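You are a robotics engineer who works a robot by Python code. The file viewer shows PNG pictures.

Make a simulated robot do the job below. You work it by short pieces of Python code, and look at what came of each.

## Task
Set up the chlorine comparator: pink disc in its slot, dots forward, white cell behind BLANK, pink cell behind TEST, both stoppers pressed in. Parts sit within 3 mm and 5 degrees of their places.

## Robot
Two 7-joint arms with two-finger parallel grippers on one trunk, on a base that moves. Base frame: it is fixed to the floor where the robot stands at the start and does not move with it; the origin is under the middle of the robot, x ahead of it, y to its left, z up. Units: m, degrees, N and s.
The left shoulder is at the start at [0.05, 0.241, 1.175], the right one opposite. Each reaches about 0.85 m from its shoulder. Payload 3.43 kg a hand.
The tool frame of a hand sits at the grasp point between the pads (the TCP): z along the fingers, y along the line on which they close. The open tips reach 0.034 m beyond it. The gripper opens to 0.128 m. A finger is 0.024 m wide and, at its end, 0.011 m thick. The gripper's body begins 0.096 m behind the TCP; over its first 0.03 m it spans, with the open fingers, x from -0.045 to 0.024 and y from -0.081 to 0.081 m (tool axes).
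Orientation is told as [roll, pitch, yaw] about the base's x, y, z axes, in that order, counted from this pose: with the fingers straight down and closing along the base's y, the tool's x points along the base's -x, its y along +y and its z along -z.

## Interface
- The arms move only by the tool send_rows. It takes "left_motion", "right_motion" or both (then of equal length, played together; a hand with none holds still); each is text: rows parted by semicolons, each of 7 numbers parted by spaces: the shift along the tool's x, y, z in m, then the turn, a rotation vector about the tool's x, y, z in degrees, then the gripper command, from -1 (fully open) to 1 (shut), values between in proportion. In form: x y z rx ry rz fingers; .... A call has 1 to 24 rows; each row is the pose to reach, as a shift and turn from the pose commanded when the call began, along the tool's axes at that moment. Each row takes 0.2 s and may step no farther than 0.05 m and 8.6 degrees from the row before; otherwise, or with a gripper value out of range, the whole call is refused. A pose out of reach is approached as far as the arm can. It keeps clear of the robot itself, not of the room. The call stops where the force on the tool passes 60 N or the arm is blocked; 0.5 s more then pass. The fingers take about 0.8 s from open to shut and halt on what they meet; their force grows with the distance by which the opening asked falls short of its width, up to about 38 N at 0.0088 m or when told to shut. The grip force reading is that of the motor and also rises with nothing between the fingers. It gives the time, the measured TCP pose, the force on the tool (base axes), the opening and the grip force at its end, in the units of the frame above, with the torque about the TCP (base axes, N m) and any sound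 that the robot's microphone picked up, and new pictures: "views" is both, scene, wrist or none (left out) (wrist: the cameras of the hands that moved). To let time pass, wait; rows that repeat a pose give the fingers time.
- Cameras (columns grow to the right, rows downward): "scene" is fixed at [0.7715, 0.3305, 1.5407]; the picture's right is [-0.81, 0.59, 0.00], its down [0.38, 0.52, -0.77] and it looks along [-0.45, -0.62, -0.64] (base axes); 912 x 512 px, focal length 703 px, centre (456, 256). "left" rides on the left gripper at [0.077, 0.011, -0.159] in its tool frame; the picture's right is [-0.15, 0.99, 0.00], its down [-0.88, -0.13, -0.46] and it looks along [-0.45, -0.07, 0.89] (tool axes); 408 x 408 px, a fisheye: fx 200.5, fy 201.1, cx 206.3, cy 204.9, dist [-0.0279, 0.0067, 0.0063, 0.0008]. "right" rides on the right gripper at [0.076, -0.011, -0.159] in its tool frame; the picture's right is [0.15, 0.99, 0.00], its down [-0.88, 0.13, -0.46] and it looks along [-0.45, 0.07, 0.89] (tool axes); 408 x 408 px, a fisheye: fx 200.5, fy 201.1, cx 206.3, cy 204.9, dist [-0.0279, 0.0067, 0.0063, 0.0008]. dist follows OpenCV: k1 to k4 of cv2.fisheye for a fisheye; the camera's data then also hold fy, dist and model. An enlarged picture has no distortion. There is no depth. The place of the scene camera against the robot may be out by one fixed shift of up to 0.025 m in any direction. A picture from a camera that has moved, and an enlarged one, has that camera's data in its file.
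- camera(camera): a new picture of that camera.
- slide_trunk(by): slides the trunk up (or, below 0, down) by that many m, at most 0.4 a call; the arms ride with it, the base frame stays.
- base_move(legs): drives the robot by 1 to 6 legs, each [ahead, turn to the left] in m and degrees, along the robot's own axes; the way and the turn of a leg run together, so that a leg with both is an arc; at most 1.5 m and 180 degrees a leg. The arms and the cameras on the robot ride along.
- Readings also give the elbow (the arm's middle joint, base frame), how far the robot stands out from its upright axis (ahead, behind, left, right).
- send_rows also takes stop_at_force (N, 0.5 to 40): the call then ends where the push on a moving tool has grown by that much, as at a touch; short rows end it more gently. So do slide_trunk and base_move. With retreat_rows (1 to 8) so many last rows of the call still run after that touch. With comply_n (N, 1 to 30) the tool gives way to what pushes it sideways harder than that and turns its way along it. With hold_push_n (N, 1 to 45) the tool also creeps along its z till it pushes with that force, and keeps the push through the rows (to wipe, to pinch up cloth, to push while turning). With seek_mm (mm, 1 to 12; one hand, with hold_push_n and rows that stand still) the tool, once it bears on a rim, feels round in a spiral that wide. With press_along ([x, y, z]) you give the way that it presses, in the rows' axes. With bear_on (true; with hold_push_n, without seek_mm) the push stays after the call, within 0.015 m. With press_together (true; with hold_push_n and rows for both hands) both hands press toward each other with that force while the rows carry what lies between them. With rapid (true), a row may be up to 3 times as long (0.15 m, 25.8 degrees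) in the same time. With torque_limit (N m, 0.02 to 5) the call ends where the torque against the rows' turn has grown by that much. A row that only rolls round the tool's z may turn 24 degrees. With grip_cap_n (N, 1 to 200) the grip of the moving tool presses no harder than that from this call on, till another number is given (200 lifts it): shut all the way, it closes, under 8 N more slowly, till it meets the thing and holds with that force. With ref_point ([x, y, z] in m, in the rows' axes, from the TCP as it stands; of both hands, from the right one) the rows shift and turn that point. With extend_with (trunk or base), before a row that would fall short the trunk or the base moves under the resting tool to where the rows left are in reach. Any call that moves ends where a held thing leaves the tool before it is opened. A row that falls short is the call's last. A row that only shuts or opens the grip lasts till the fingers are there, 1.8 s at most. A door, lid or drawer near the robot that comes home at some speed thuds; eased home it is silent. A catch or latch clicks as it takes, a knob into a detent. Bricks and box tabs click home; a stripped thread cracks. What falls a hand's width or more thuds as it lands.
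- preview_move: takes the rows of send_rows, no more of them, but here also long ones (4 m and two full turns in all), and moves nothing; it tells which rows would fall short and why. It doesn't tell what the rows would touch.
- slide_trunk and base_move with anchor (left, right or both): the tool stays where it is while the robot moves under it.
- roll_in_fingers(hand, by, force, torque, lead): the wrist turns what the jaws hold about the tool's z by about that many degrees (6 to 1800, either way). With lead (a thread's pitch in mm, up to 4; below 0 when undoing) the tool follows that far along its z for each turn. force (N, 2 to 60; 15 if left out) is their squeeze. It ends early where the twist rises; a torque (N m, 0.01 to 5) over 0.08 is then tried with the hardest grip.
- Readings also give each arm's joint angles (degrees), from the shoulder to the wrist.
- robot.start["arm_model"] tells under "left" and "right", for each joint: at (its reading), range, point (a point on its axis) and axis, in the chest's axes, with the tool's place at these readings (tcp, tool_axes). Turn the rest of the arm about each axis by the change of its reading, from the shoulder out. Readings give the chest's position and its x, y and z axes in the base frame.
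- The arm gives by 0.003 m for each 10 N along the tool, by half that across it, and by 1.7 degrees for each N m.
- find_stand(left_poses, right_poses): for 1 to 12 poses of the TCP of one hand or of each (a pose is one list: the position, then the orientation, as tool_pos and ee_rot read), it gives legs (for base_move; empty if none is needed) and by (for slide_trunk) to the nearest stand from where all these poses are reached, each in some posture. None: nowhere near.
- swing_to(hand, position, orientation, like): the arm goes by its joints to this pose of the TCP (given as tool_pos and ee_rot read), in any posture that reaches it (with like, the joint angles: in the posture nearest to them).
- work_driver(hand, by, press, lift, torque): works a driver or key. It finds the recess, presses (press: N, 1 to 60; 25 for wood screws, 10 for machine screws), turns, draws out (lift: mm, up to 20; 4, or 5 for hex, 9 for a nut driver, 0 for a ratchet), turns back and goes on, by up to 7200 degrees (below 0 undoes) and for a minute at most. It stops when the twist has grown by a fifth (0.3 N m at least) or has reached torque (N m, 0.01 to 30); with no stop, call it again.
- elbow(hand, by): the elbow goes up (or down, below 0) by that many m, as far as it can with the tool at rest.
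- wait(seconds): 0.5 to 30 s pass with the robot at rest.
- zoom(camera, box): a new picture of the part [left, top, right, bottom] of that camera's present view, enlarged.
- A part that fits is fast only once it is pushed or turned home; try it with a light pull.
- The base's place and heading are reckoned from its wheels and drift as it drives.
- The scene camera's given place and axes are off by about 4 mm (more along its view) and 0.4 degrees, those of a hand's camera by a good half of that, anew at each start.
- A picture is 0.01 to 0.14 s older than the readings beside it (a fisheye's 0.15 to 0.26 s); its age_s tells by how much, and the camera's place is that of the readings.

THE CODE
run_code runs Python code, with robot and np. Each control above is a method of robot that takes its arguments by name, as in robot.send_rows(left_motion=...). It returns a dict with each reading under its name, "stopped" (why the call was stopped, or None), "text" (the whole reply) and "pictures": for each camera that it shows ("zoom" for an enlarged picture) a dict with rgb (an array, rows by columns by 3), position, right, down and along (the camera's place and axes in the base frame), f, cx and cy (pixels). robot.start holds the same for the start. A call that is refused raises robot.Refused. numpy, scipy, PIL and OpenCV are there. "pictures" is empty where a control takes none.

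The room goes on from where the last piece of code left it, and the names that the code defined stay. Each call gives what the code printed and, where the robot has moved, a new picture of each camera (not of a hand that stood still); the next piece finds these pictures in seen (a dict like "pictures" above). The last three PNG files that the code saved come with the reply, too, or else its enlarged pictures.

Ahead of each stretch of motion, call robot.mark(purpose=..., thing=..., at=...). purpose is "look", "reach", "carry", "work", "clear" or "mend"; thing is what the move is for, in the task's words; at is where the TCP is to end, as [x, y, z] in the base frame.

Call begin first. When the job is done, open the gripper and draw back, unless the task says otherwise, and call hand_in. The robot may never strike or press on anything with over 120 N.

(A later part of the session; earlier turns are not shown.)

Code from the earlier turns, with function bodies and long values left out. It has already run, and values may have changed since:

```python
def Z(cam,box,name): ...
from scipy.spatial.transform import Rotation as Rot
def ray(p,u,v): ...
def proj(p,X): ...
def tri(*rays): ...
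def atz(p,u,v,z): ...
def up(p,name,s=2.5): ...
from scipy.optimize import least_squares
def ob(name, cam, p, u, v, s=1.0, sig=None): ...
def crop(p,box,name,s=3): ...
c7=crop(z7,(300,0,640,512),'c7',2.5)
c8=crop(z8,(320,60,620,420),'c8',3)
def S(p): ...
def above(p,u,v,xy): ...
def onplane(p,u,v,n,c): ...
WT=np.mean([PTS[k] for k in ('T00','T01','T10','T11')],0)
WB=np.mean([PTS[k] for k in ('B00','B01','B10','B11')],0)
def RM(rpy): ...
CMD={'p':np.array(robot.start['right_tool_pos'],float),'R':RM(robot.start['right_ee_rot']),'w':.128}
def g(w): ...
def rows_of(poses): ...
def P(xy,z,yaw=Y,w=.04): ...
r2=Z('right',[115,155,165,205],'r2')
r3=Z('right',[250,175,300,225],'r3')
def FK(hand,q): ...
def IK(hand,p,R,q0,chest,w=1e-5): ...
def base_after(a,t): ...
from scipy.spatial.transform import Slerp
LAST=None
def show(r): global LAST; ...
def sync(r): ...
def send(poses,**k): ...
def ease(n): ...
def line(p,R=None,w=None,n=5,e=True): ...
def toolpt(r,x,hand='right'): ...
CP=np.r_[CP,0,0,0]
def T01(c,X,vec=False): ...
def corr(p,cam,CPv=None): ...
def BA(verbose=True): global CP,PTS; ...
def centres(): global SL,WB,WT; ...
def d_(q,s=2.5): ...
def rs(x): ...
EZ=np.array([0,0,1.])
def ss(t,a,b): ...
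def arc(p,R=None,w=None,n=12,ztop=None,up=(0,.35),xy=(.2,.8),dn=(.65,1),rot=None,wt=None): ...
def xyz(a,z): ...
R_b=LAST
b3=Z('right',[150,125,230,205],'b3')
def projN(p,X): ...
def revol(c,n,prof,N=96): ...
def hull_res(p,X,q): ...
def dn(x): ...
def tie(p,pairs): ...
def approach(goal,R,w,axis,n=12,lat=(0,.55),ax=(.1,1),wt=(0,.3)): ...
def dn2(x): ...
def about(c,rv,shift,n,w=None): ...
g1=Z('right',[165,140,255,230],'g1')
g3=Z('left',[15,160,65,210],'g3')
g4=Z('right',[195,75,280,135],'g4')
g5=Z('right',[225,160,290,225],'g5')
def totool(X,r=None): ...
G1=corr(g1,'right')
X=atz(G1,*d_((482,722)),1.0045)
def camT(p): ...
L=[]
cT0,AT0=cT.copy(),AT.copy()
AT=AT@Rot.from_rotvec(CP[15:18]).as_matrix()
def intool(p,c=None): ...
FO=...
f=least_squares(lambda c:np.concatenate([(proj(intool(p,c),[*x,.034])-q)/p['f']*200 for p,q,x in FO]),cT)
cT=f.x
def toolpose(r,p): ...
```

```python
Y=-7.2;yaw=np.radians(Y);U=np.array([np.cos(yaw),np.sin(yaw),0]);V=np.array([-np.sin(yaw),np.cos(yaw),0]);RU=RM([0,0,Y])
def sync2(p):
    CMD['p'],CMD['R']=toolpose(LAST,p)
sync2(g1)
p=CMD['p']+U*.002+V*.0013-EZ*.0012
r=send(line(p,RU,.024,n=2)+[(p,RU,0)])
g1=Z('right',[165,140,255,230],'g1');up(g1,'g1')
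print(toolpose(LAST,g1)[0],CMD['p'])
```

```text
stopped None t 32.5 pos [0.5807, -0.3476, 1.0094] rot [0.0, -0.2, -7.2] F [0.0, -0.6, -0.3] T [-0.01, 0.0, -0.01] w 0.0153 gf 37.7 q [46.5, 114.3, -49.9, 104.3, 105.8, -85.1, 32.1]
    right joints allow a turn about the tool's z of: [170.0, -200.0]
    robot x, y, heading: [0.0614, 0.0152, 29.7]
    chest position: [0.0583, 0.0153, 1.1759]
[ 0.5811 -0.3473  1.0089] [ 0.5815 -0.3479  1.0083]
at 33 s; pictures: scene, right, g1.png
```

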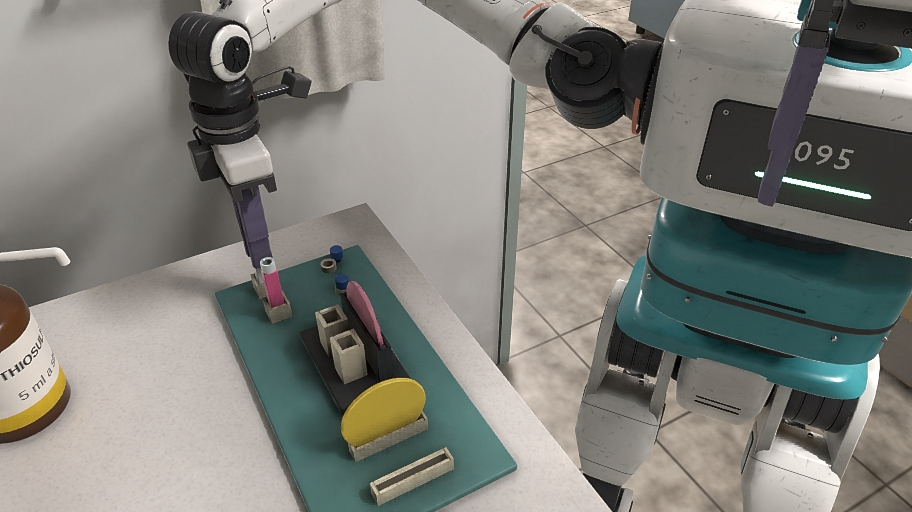

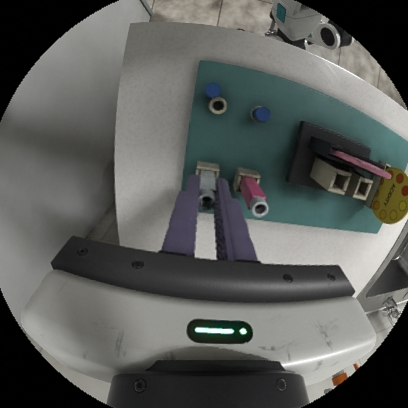

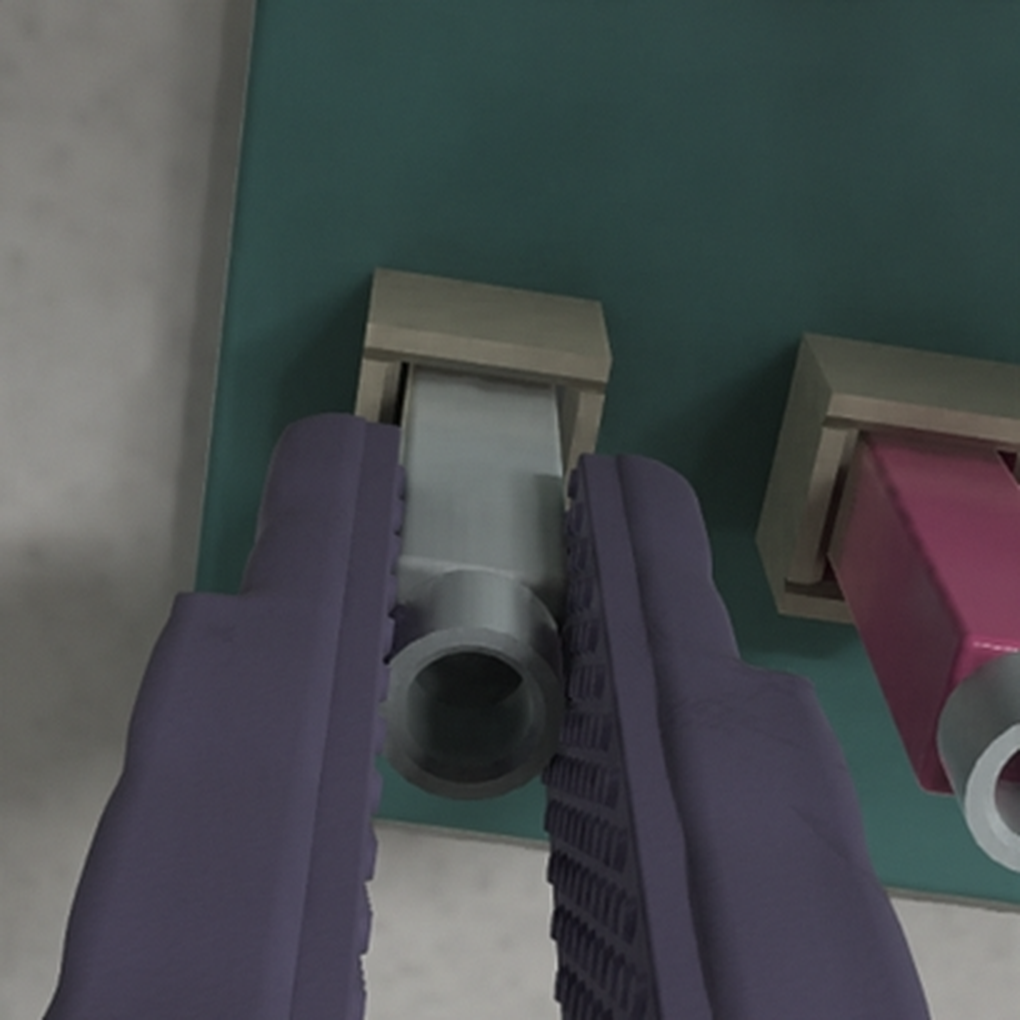

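```python
print('cell top in tool',atz(intool(g1),*d_((471,713)),.0036))
LC=.088
goal=xyz(WB-U*.0005,WB[2]+LC+.004)
robot.mark(purpose='carry',thing='white cell',at=xyz(goal,1.023).tolist())
r=send(arc(goal,RU,0,n=24,ztop=1.110,up=(0,.42),xy=(.36,.88),dn=(.74,1)))
h1=Z('right',[165,125,255,215],'h1');up(h1,'h1')
h2=Z('scene',[270,270,422,365],'h2');ch2=crop(h2,(250,0,600,512),'ch2',2)
h3=Z('left',[40,170,85,215],'h3');up(h3,'h3',2)
print(toolpose(LAST,h1)[0],CMD['p'])
```

```text
cell top in tool [-0.0016  0.0003  0.0036]
stopped None t 37.6 pos [0.5649, -0.1512, 1.0752] rot [0.3, 0.3, -7.1] F [-0.5, 0.5, -0.7] T [0.01, -0.04, -0.02] w 0.0153 gf 38.3 q [-3.9, 119.0, 11.5, 113.2, 119.6, -84.6, 62.4]
    right joints allow a turn about the tool's z of: [130.0, -240.0]
    robot x, y, heading: [0.0614, 0.0152, 29.7]
    chest position: [0.0584, 0.0154, 1.1763]
[ 0.565  -0.1509  1.0747] [ 0.5665 -0.1516  1.0758]
at 38 s; pictures: scene, right, h2.png, ch2.png, h3.png
```

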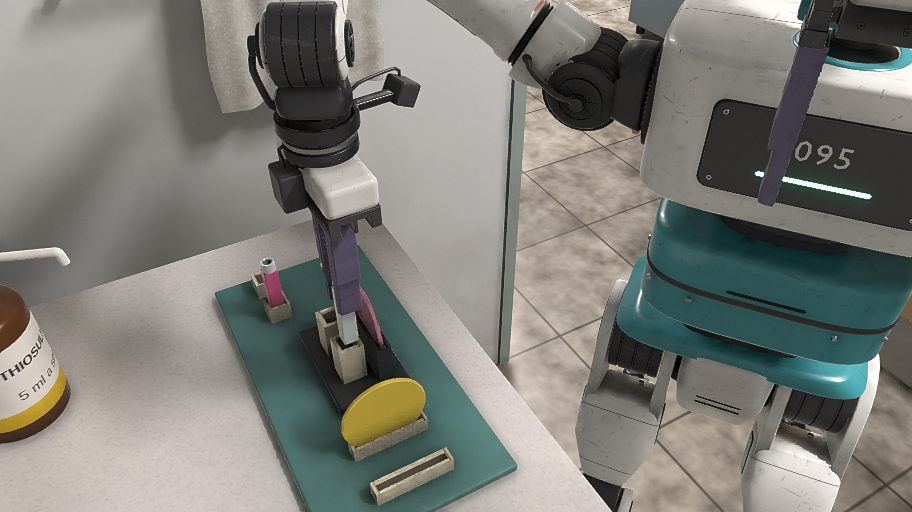

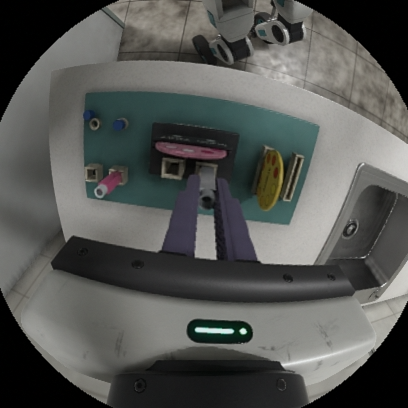

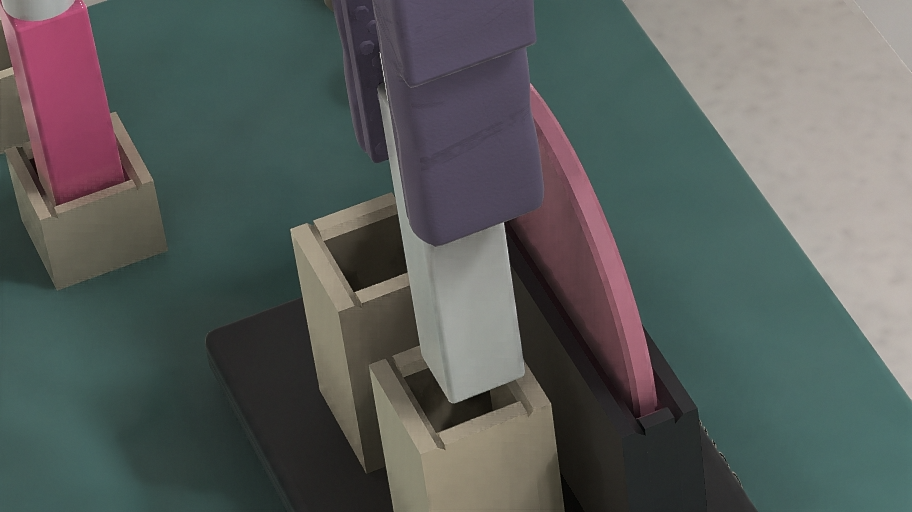

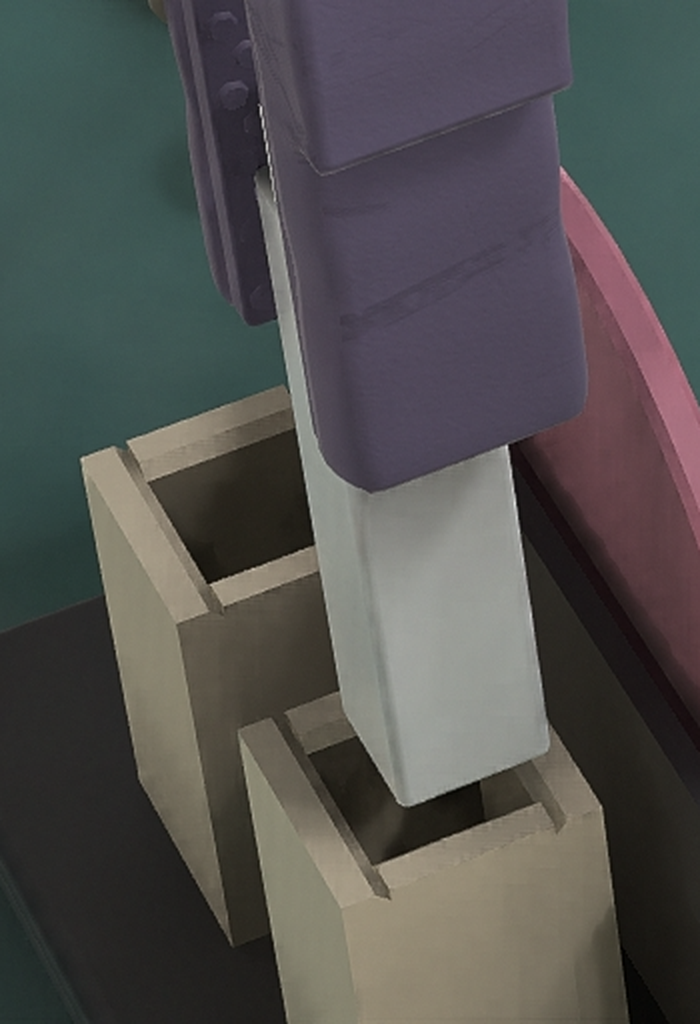

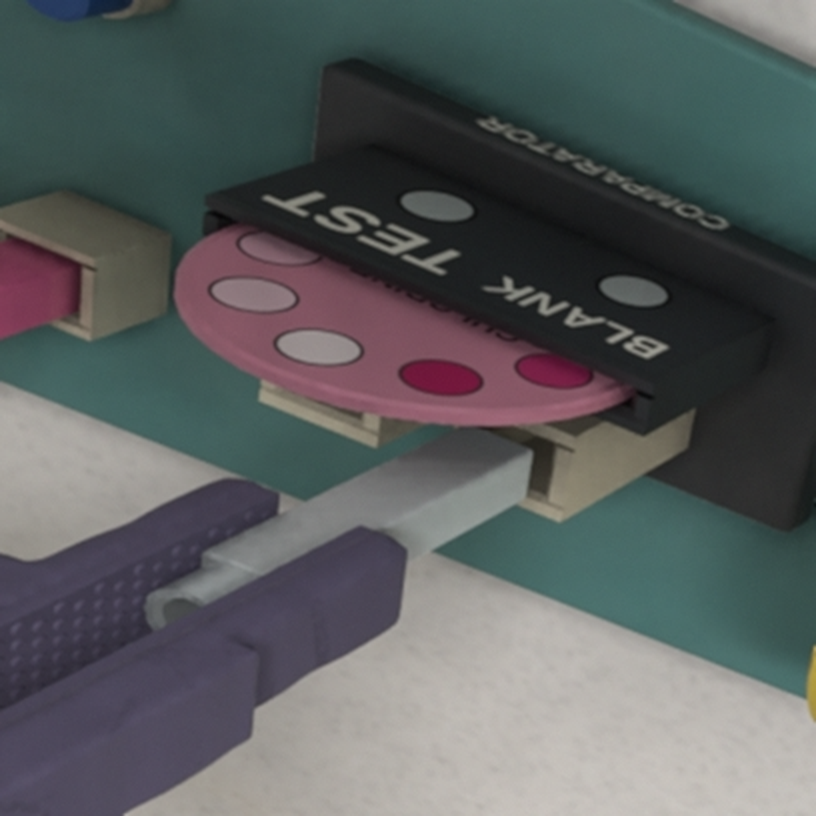

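View /workdir/runs/start0/h1.png

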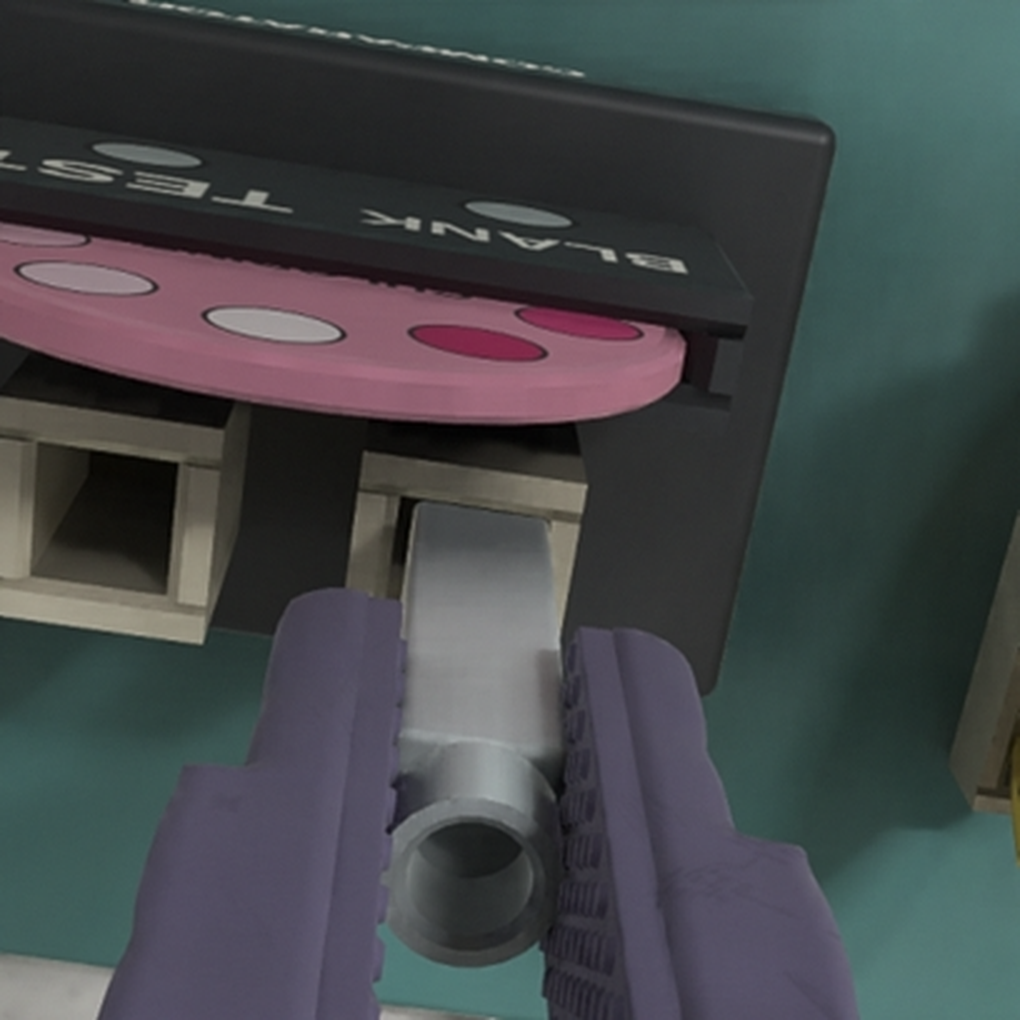

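```python
def celloff(W,views):
    def rs(x):
        o=[]
        for p,pts in views:
            for (su,sv),q in pts.items():
                X=W+U*(x[0]+su*.008)+V*(x[1]+sv*.008)+EZ*x[2]
                o.append((proj(p,X)-q)*np.linalg.norm(X-p['position'])/p['f'])
        return np.concatenate(o)
    f=least_squares(rs,[0,0,.003],x_scale=1e-3,gtol=1e-15);print('offset mm',f.x*1e3,(f.fun*1e3).round(1));return f.x
v0=tie(S(ch2),dict(B10=(240,727),B11=(343,906),B01=(602,809)))
v1=tie(corr(h1,'right'),dict(B00=d_((363,450)),B01=d_((587,485))))
o=celloff(WB,[(v0,{(1,1):(402,810),(-1,1):(551,752),(1,-1):(342,712)}),(v1,{(-1,-1):d_((415,501)),(-1,1):d_((550,521))})])
```

```text
tie px [[-0.8, -1.3], [-1.4, -2.6], [-3.2, 1.2]]
tie px [[-0.7, -0.1], [-1.5, 0.9]]
offset mm [-2.4104  1.6211  5.4591] [-0.3  0.2  0.1  0.1 -0.6 -0.5  0.3 -0.3  0.2 -0.4]
at 38 s; pictures: none, as the robot has not moved
```

```python
def lower(shift,depth,foot,R=None,n=14,pre=3):
    R=CMD['R'] if R is None else R
    B=CMD['p']+CMD['R'][:,2]*foot;sl=Slerp([0,1],Rot.from_matrix([CMD['R'],R]));out=[]
    N=n+pre-1
    for i in range(1,N+1):
        s=ss(i,0,pre);Ri=sl(s).as_matrix()
        out.append((B+np.array(shift)*s-EZ*depth*ss(i,pre-1,N)-Ri[:,2]*foot,Ri,CMD['w']))
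    return out
sync2(h1)
r=send(lower(U*.0023-V*.0015,.058,LC,RU),stop_at_force=5)
h1=Z('right',[165,125,255,215],'h1');up(h1,'h1',2)
h2=Z('scene',[270,270,422,395],'h2')
print(toolpose(LAST,h1)[0])
```

```text
stopped stopped in row 16 (right hand): the force on the tool changed by as much as was asked; the commanded pose now lies on the row's line, as far along as the tool got t 41.4 pos [0.5679, -0.1528, 1.023] rot [-0.1, -0.3, -7.1] F [0.5, 0.0, -0.2] T [-0.03, -0.08, 0.03] w 0.0153 gf 38.0 q [-8.1, 116.3, 8.3, 116.6, 113.1, -78.0, 64.6]
    right joints allow a turn about the tool's z of: [120.0, -240.0]
    robot x, y, heading: [0.0614, 0.0152, 29.7]
    chest position: [0.0582, 0.0153, 1.1762]
    stopped in row 16 (right hand): the force on the tool changed by as much as was asked; the commanded pose now lies on the row's line, as far along as the tool got
[ 0.5685 -0.1525  1.0229]
at 41 s; pictures: scene, right, h1.png, h2.png
```

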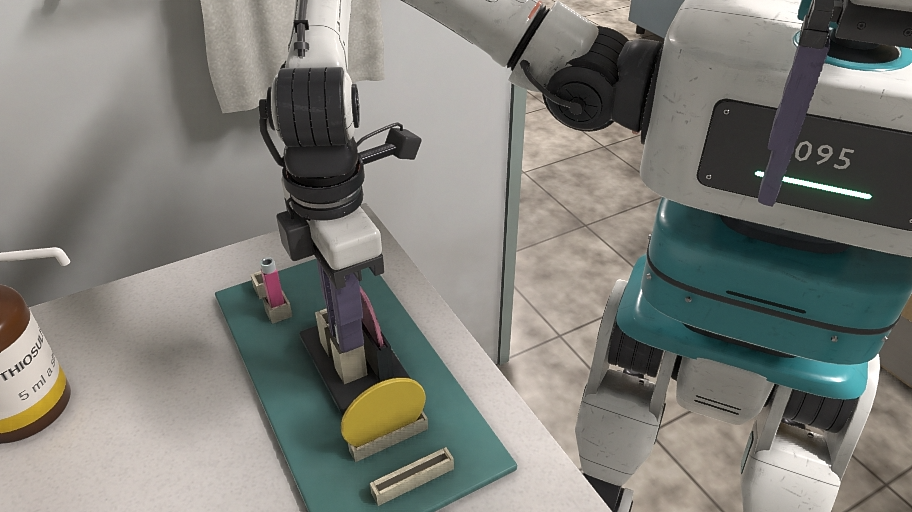

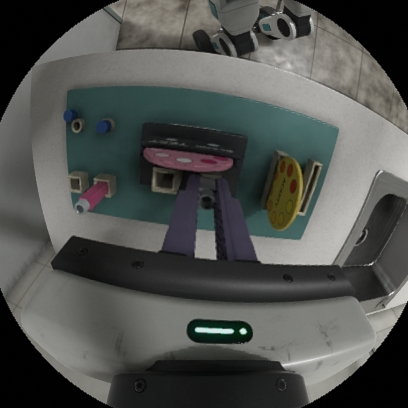

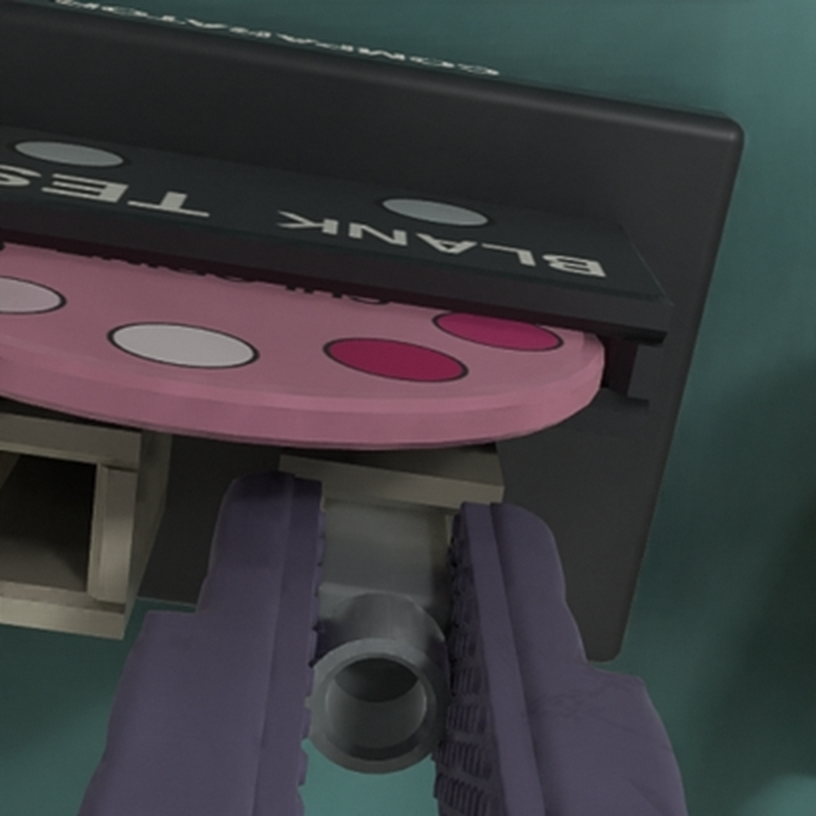

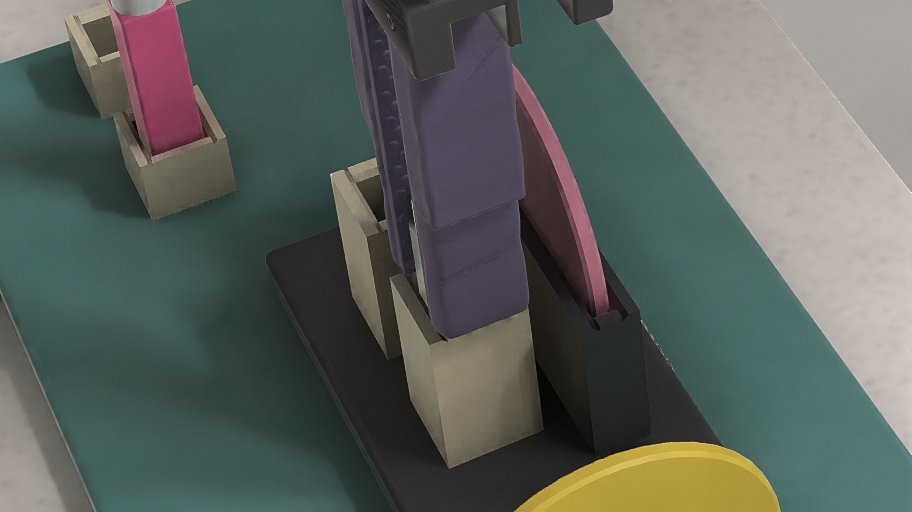

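```python
sync2(h1)
robot.mark(purpose='clear',thing='white cell',at=xyz(CMD['p'],1.072).tolist())
r=send([(CMD['p'],CMD['R'],.032)])
cp=PTS['cp'].copy();goal=xyz(cp+U*.001+V*.0003,1.008)
robot.mark(purpose='reach',thing='pink cell',at=goal.tolist())
r=send(arc(goal,RU,.032,n=16,ztop=1.072,up=(0,.3),xy=(.24,.72),dn=(.62,1)))
g1=Z('right',[165,140,255,230],'g1');up(g1,'g1')
g2=Z('scene',[270,270,422,395],'g2')
print(toolpose(LAST,g1)[0],goal)
```

```text
stopped None t 41.9 pos [0.5687, -0.1514, 1.0214] rot [-0.1, -0.2, -7.1] F [-1.2, -0.1, 0.1] T [-0.02, 0.03, -0.01] w 0.0318 gf 0.1 q [-8.1, 116.3, 8.2, 116.4, 113.1, -78.1, 64.4]
    right joints allow a turn about the tool's z of: [120.0, -240.0]
    robot x, y, heading: [0.0614, 0.0152, 29.7]
    chest position: [0.0583, 0.0153, 1.1763]
stopped None t 45.4 pos [0.5862, -0.2989, 1.0089] rot [-0.2, -0.1, -7.1] F [-0.5, 0.5, -0.1] T [0.02, 0.03, 0.01] w 0.0318 gf 0.2 q [33.7, 112.1, -37.1, 107.7, 106.9, -83.5, 40.4]
    right joints allow a turn about the tool's z of: [160.0, -210.0]
    robot x, y, heading: [0.0613, 0.0152, 29.7]
    chest position: [0.0582, 0.0153, 1.1763]
[ 0.587  -0.2991  1.0085] [ 0.588  -0.2975  1.008 ]
at 45 s; pictures: scene, right, g1.png, g2.png
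```

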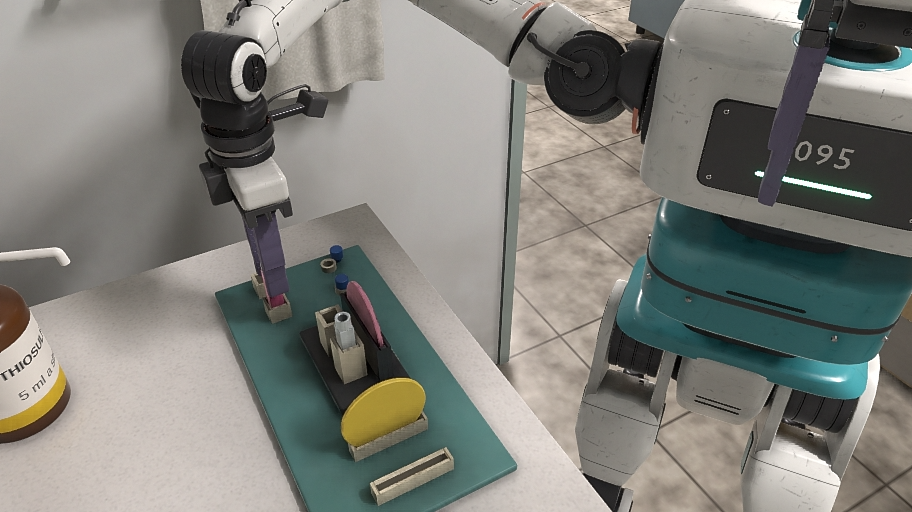

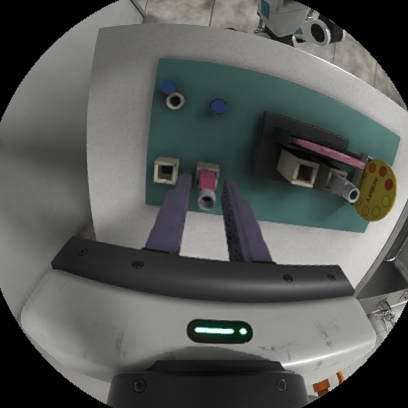

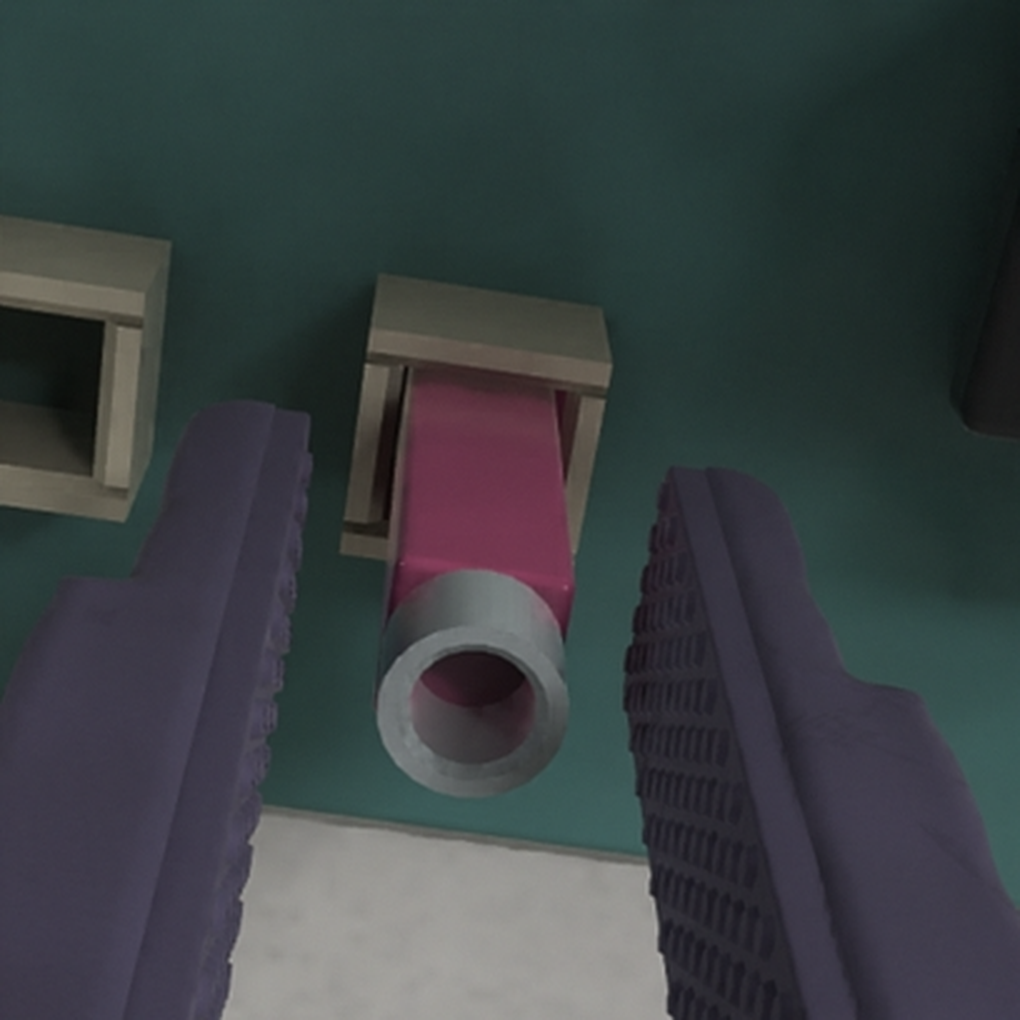

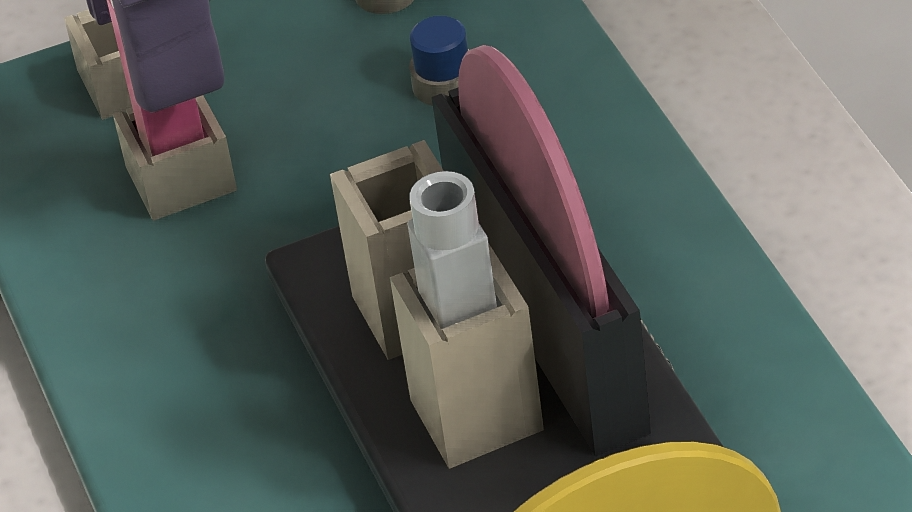

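```python
k1=Z('right',[150,72,235,125],'k1');up(k1,'k1')
r=send([(CMD['p'],CMD['R'],0)])
g1=robot.camera(camera='right')['pictures']['right'];t2=toolpose(LAST,g1)[0];print(t2)
CMD['p']=(t2+np.array([0.587,-0.2991,1.0085]))/2
assert .014<r['right_grip_width']<.017
goal=xyz(WT+[.0015,-.0009,0],WT[2]+LC+.004)
robot.mark(purpose='carry',thing='pink cell',at=xyz(goal,1.023).tolist())
r=send(arc(goal,RU,0,n=19,ztop=1.090,up=(0,.5),xy=(.32,.9),dn=(.75,1)))
h1=Z('right',[165,125,255,215],'h1');up(h1,'h1')
h2=robot.zoom(camera='scene',box=[255,245,407,340])['pictures']['zoom'];ch2=crop(h2,(250,0,600,512),'ch2',2)
print(toolpose(LAST,h1)[0],CMD['p'])
```

```text
stopped None t 46.2 pos [0.5863, -0.2989, 1.0088] rot [-0.2, -0.1, -7.1] F [0.4, 1.1, 1.2] T [0.0, -0.03, -0.03] w 0.0153 gf 38.4 q [33.7, 112.1, -37.1, 107.6, 106.9, -83.5, 40.4]
    right joints allow a turn about the tool's z of: [160.0, -210.0]
    robot x, y, heading: [0.0614, 0.0152, 29.7]
    chest position: [0.0583, 0.0153, 1.1763]
[ 0.5871 -0.2992  1.0084]
stopped None t 50.3 pos [0.5616, -0.195, 1.0737] rot [-0.2, -0.1, -7.1] F [-0.5, -0.2, -0.4] T [-0.04, -0.03, -0.01] w 0.0153 gf 38.5 q [9.5, 112.0, 1.5, 113.7, 114.4, -91.5, 59.1]
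    right joints allow a turn about the tool's z of: [130.0, -230.0]
    robot x, y, heading: [0.0614, 0.0152, 29.7]
    chest position: [0.0594, 0.0148, 1.1764]
[ 0.5623 -0.1949  1.0738] [ 0.5629 -0.1961  1.0757]
at 50 s; pictures: scene, right, k1.png, h1.png, ch2.png
```

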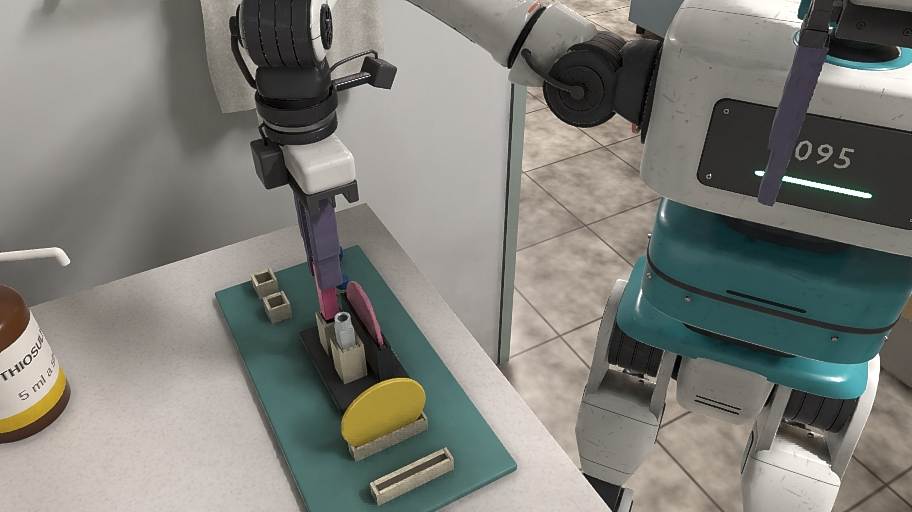

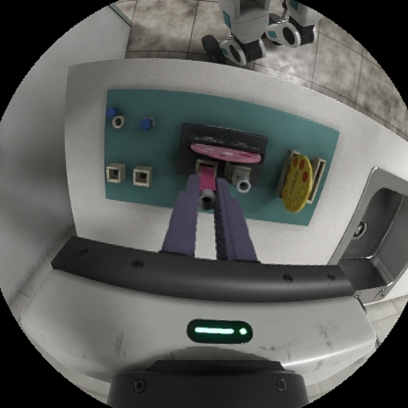

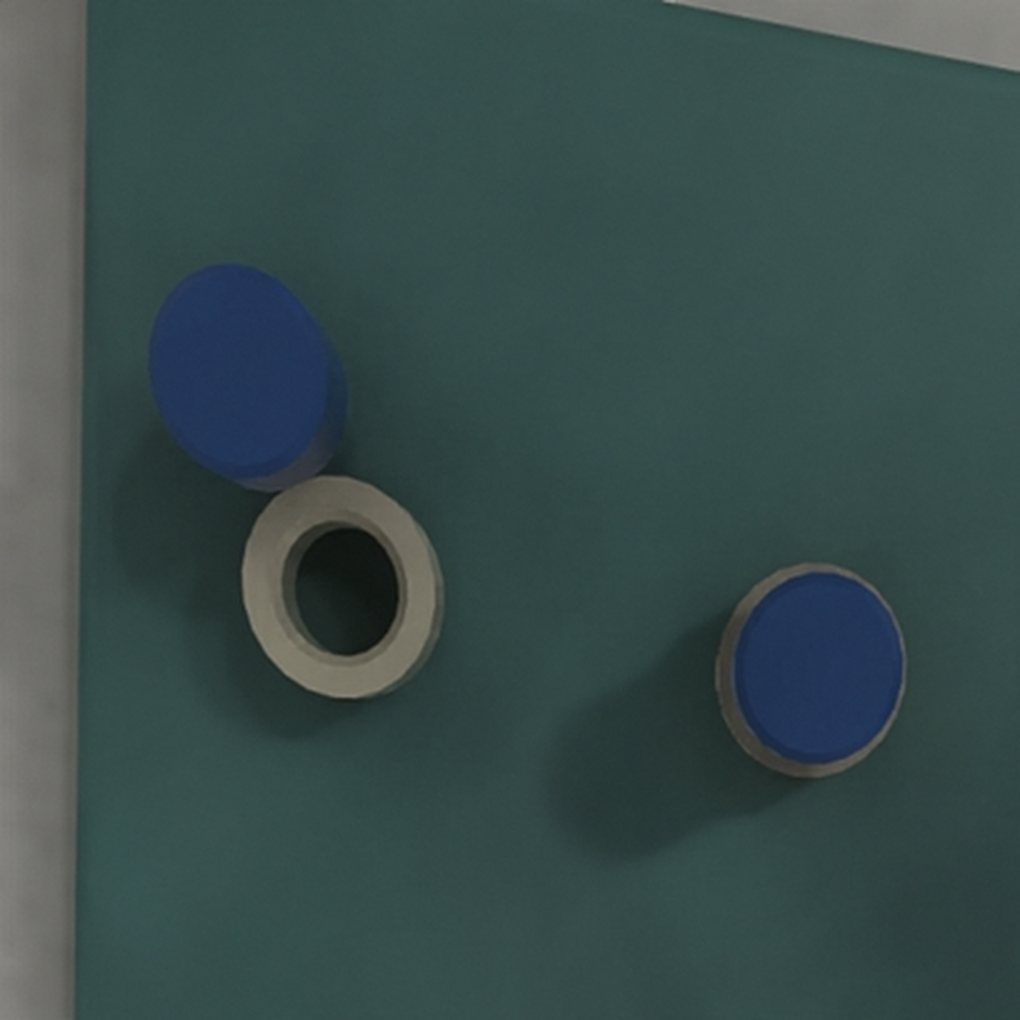

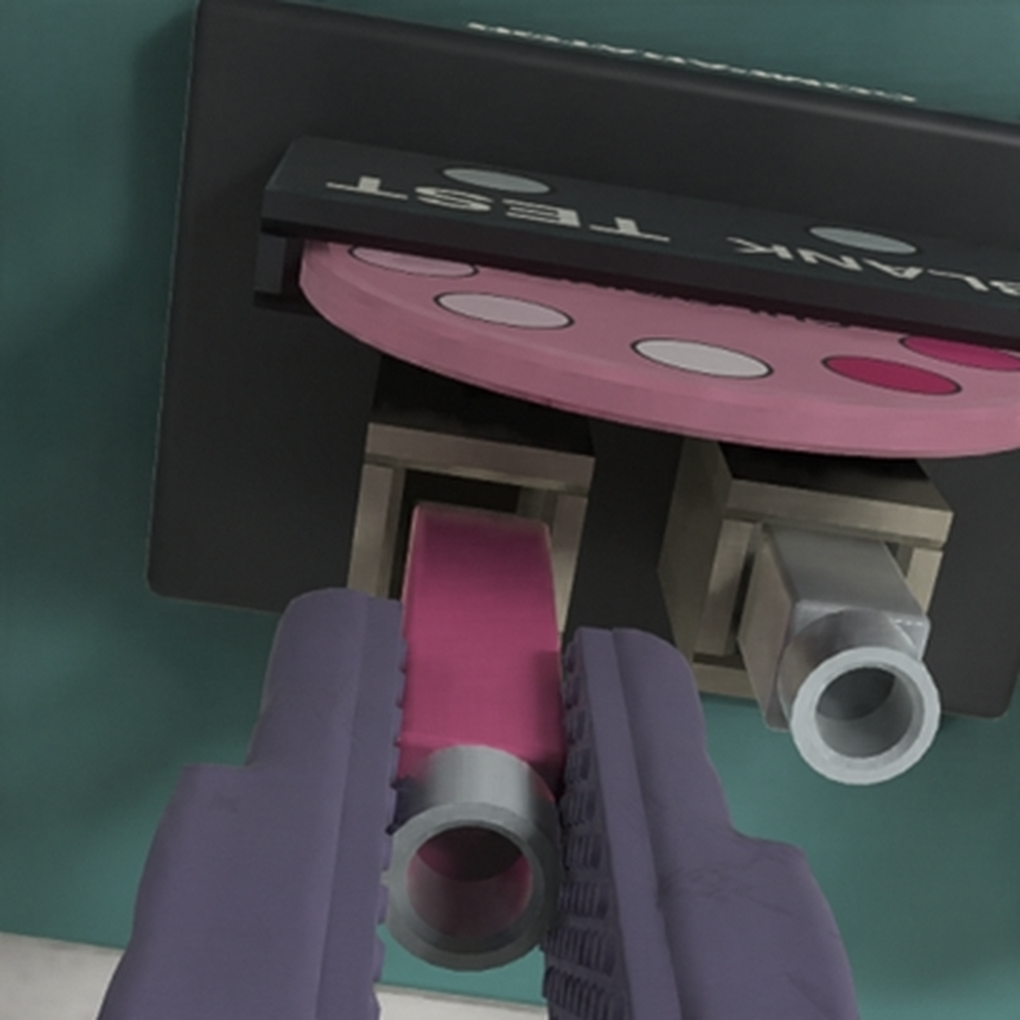

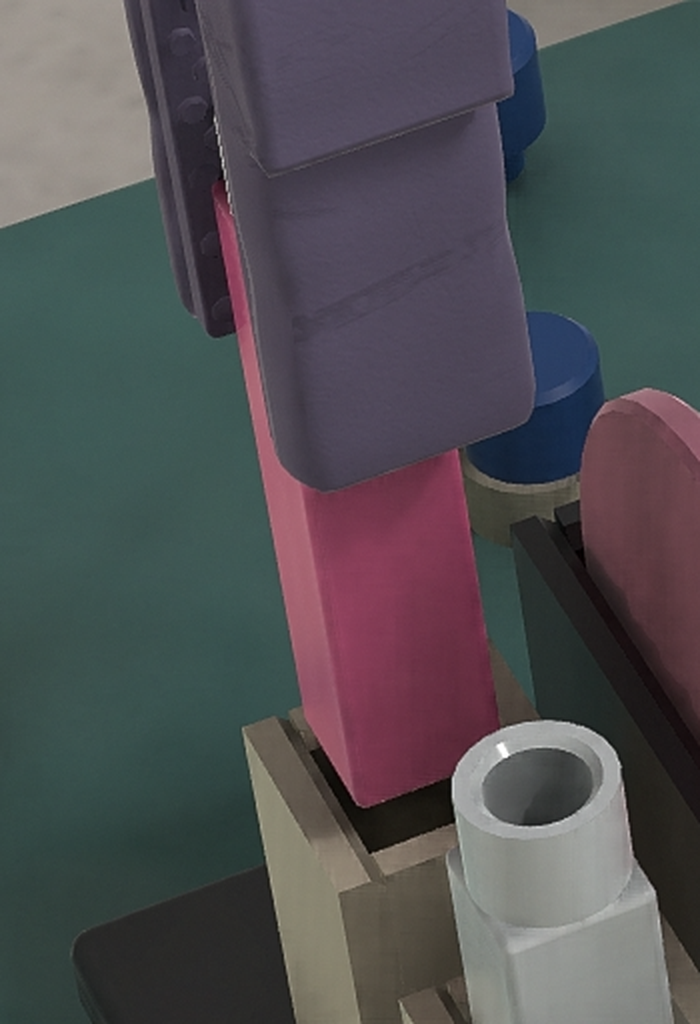

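```python
v0=tie(S(ch2),dict(T10=(243,728),T11=(339,893)))
v1=tie(corr(h1,'right'),dict(T00=d_((369,422)),T01=d_((595,457)),B00=d_((731,478)),B01=d_((952,513))))
o=celloff(WT,[(v0,{(1,1):(361,810),(1,-1):(303,714)}),(v1,{(-1,-1):d_((414,503)),(-1,1):d_((548,523))})])
NW,e=tri(ray(v0,538,779),ray(v1,*d_((865,716))));print('white neck',NW,e,NW-WB)
assert np.abs(o[:2]).max()<.003
r=send(lower(-U*o[0]-V*o[1],.057,LC,RU),stop_at_force=5)
h1=Z('right',[165,125,255,215],'h1');up(h1,'h1',2)
h2=Z('scene',[270,270,422,395],'h2')
k2=Z('right',[85,105,150,140],'k2');up(k2,'k2',2.5)
print(toolpose(LAST,h1)[0])
```

```text
tie px [[-2.2, 1.9], [-3.9, -0.3]]
tie px [[-2.1, 2.2], [-3.1, 2.4], [-4.0, 2.5], [-4.9, 3.3]]
offset mm [1.1347 1.336  5.9297] [-0.3  0.  -0.3 -0.1  0.1 -0.3  0.2 -0.3]
white neck [ 0.5674 -0.1517  1.0197] [8.283153798368185e-05, 8.283153798363866e-05] [ 0.0005 -0.      0.0359]
stopped stopped in row 16 (right hand): the force on the tool changed by as much as was asked; the commanded pose now lies on the row's line, as far along as the tool got t 54.2 pos [0.5613, -0.1947, 1.0223] rot [-0.2, -0.2, -7.1] F [0.7, -0.9, 0.6] T [0.0, 0.0, 0.0] w 0.0153 gf 38.2 q [11.0, 107.6, -6.4, 117.6, 107.5, -86.6, 61.0]
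    right joints allow a turn about the tool's z of: [130.0, -230.0]
    robot x, y, heading: [0.0614, 0.0152, 29.7]
    chest position: [0.0593, 0.0148, 1.1763]
    stopped in row 16 (right hand): the force on the tool changed by as much as was asked; the commanded pose now lies on the row's line, as far along as the tool got
[ 0.5612 -0.1957  1.0218]
at 54 s; pictures: scene, right, h1.png, h2.png, k2.png
```

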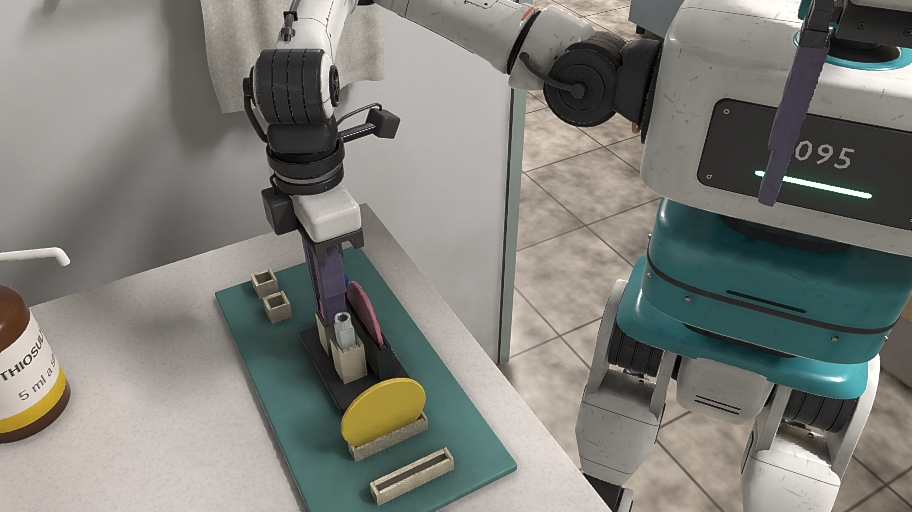

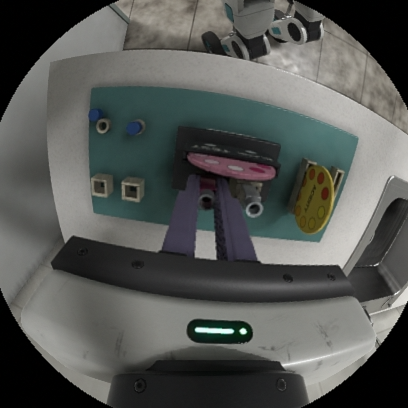

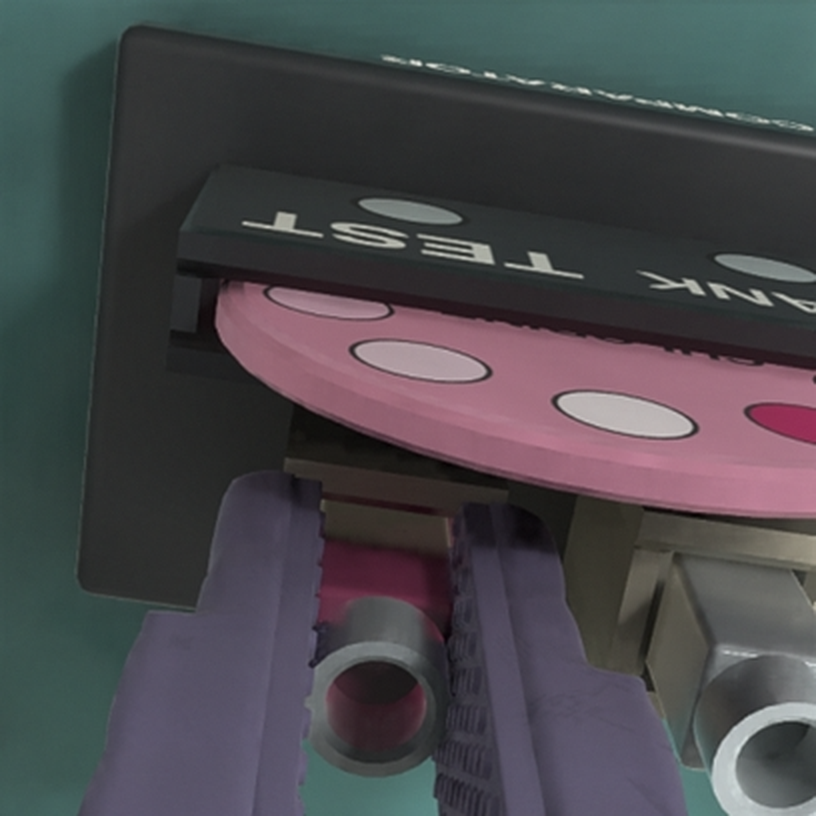

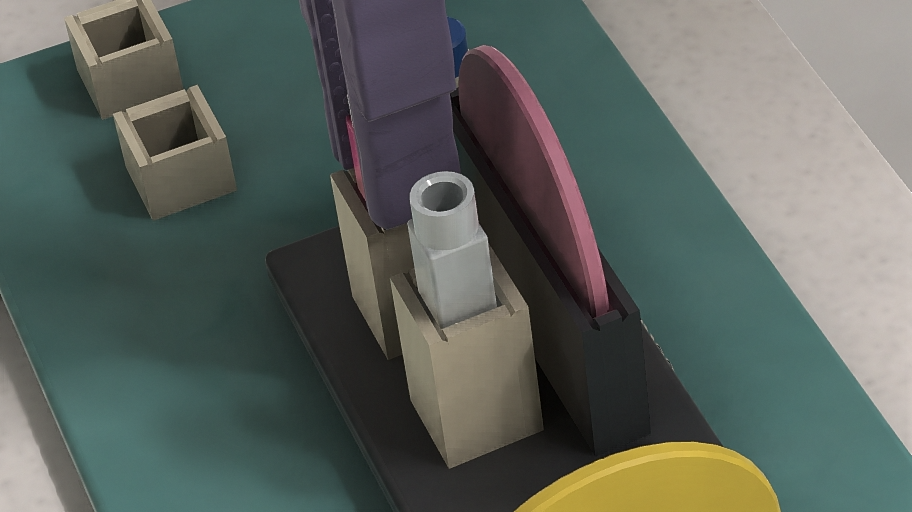

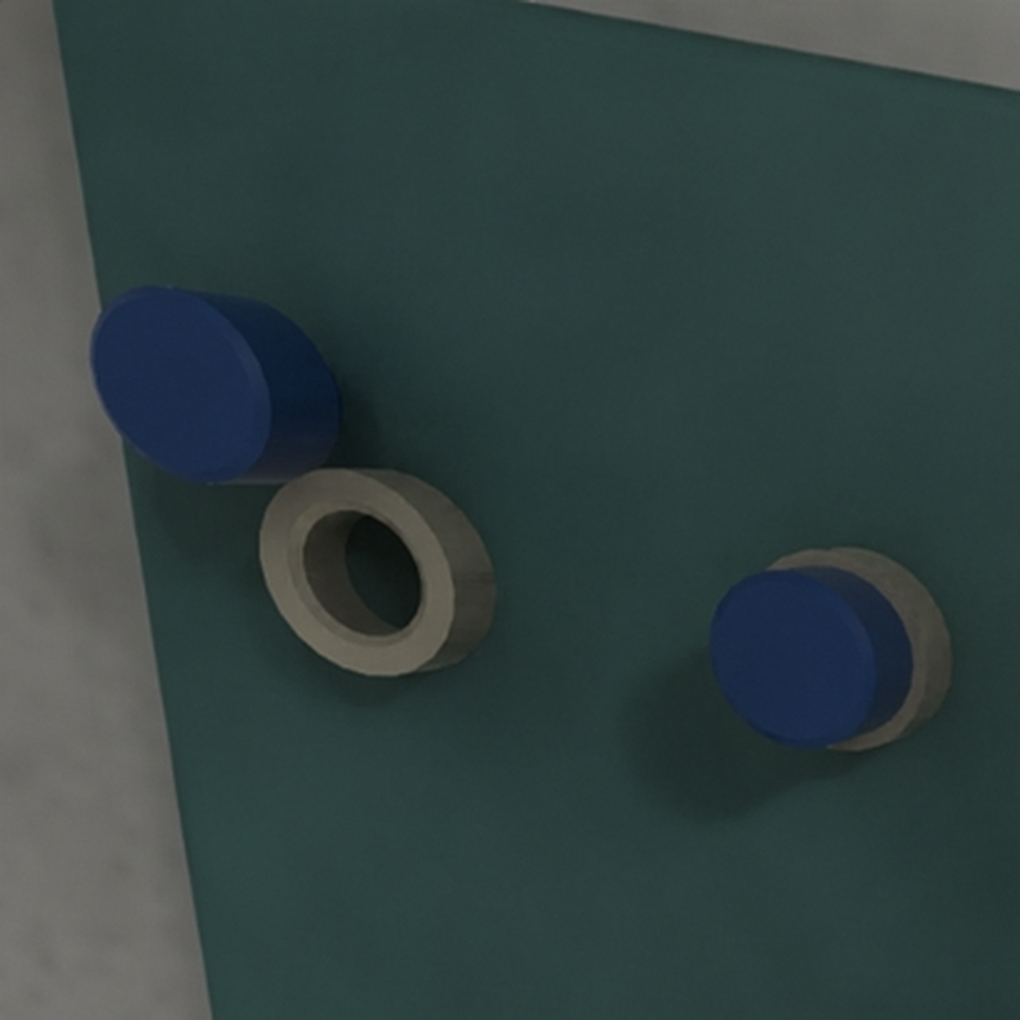

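```python
K1=tie(corr(k1,'right'),dict(ring=d_((340,587))));K2=tie(corr(k2,'right'),dict(ring=d_((358,572))));G4=tie(corr(g4,'right'),dict(ring=d_((253,616))));C8=tie(S(c8),dict(ring=(267,421)))
D=lambda L:[d_(q) for q in L]
V1=[(C8,[(293,182),(320,128),(370,102),(420,95),(480,108),(520,145),(532,210),(542,290),(525,330),(470,360),(420,368),(315,320),(303,250)]),
(K2,D([(90,355),(105,308),(150,287),(240,296),(300,330),(338,390),(330,450),(290,480),(215,485),(150,460),(105,410)])),
(K1,D([(149,360),(170,295),(230,263),(290,290),(335,355),(347,405),(330,460),(270,491),(210,468),(165,420)])),
(G4,D([(111,420),(135,348),(197,316),(255,345),(282,415),(262,485),(195,526),(135,497)]))]
V2=[(C8,[(386,708),(410,655),(460,622),(520,612),(580,625),(625,665),(637,750),(645,820),(620,865),(560,895),(500,900),(440,885),(405,845),(395,780)]),
(K2,D([(710,645),(730,592),(780,570),(830,566),(885,600),(913,665),(890,720),(840,742),(800,748),(740,715)])),
(K1,D([(733,670),(760,600),(820,573),(880,600),(903,665),(878,735),(815,764),(757,738)]))]
def head(x):
    n=np.array([x[3],x[4],1]);n=n/np.linalg.norm(n)
    return revol(x[:3],n,[(0,x[5]-.001),(-.001,x[5]),(-x[6],x[5])])
ST={}
for nm,vs in (('s1',V1),('s2',V2)):
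    f=least_squares(lambda x:1e3*np.concatenate([hull_res(p,head(x),q) for p,q in vs]),[*PTS[nm],0,0,.0085,.013],x_scale=[1e-3]*3+[.05]*2+[1e-3]*2)
    print(nm,f.x,np.abs(f.fun).max());ST[nm]=f.x
print(PTS['ring'],atz(C8,445,409,.9208))
```

```text
tie px [[-3.7, 6.4]]
tie px [[-5.3, -5.2]]
tie px [[-0.2, 0.2]]
tie px [[0.8, 0.1]]
s1 [ 0.4797 -0.3433  0.9425  0.0148  0.0237  0.0084  0.0133] 0.5369304481299425
s2 [ 0.5033 -0.2874  0.9436  0.0079 -0.0936  0.0084  0.0131] 0.5306234983114388
[ 0.4965 -0.3366  0.9304] [ 0.4808 -0.3406  0.9208]
at 54 s; pictures: none, as the robot has not moved
```

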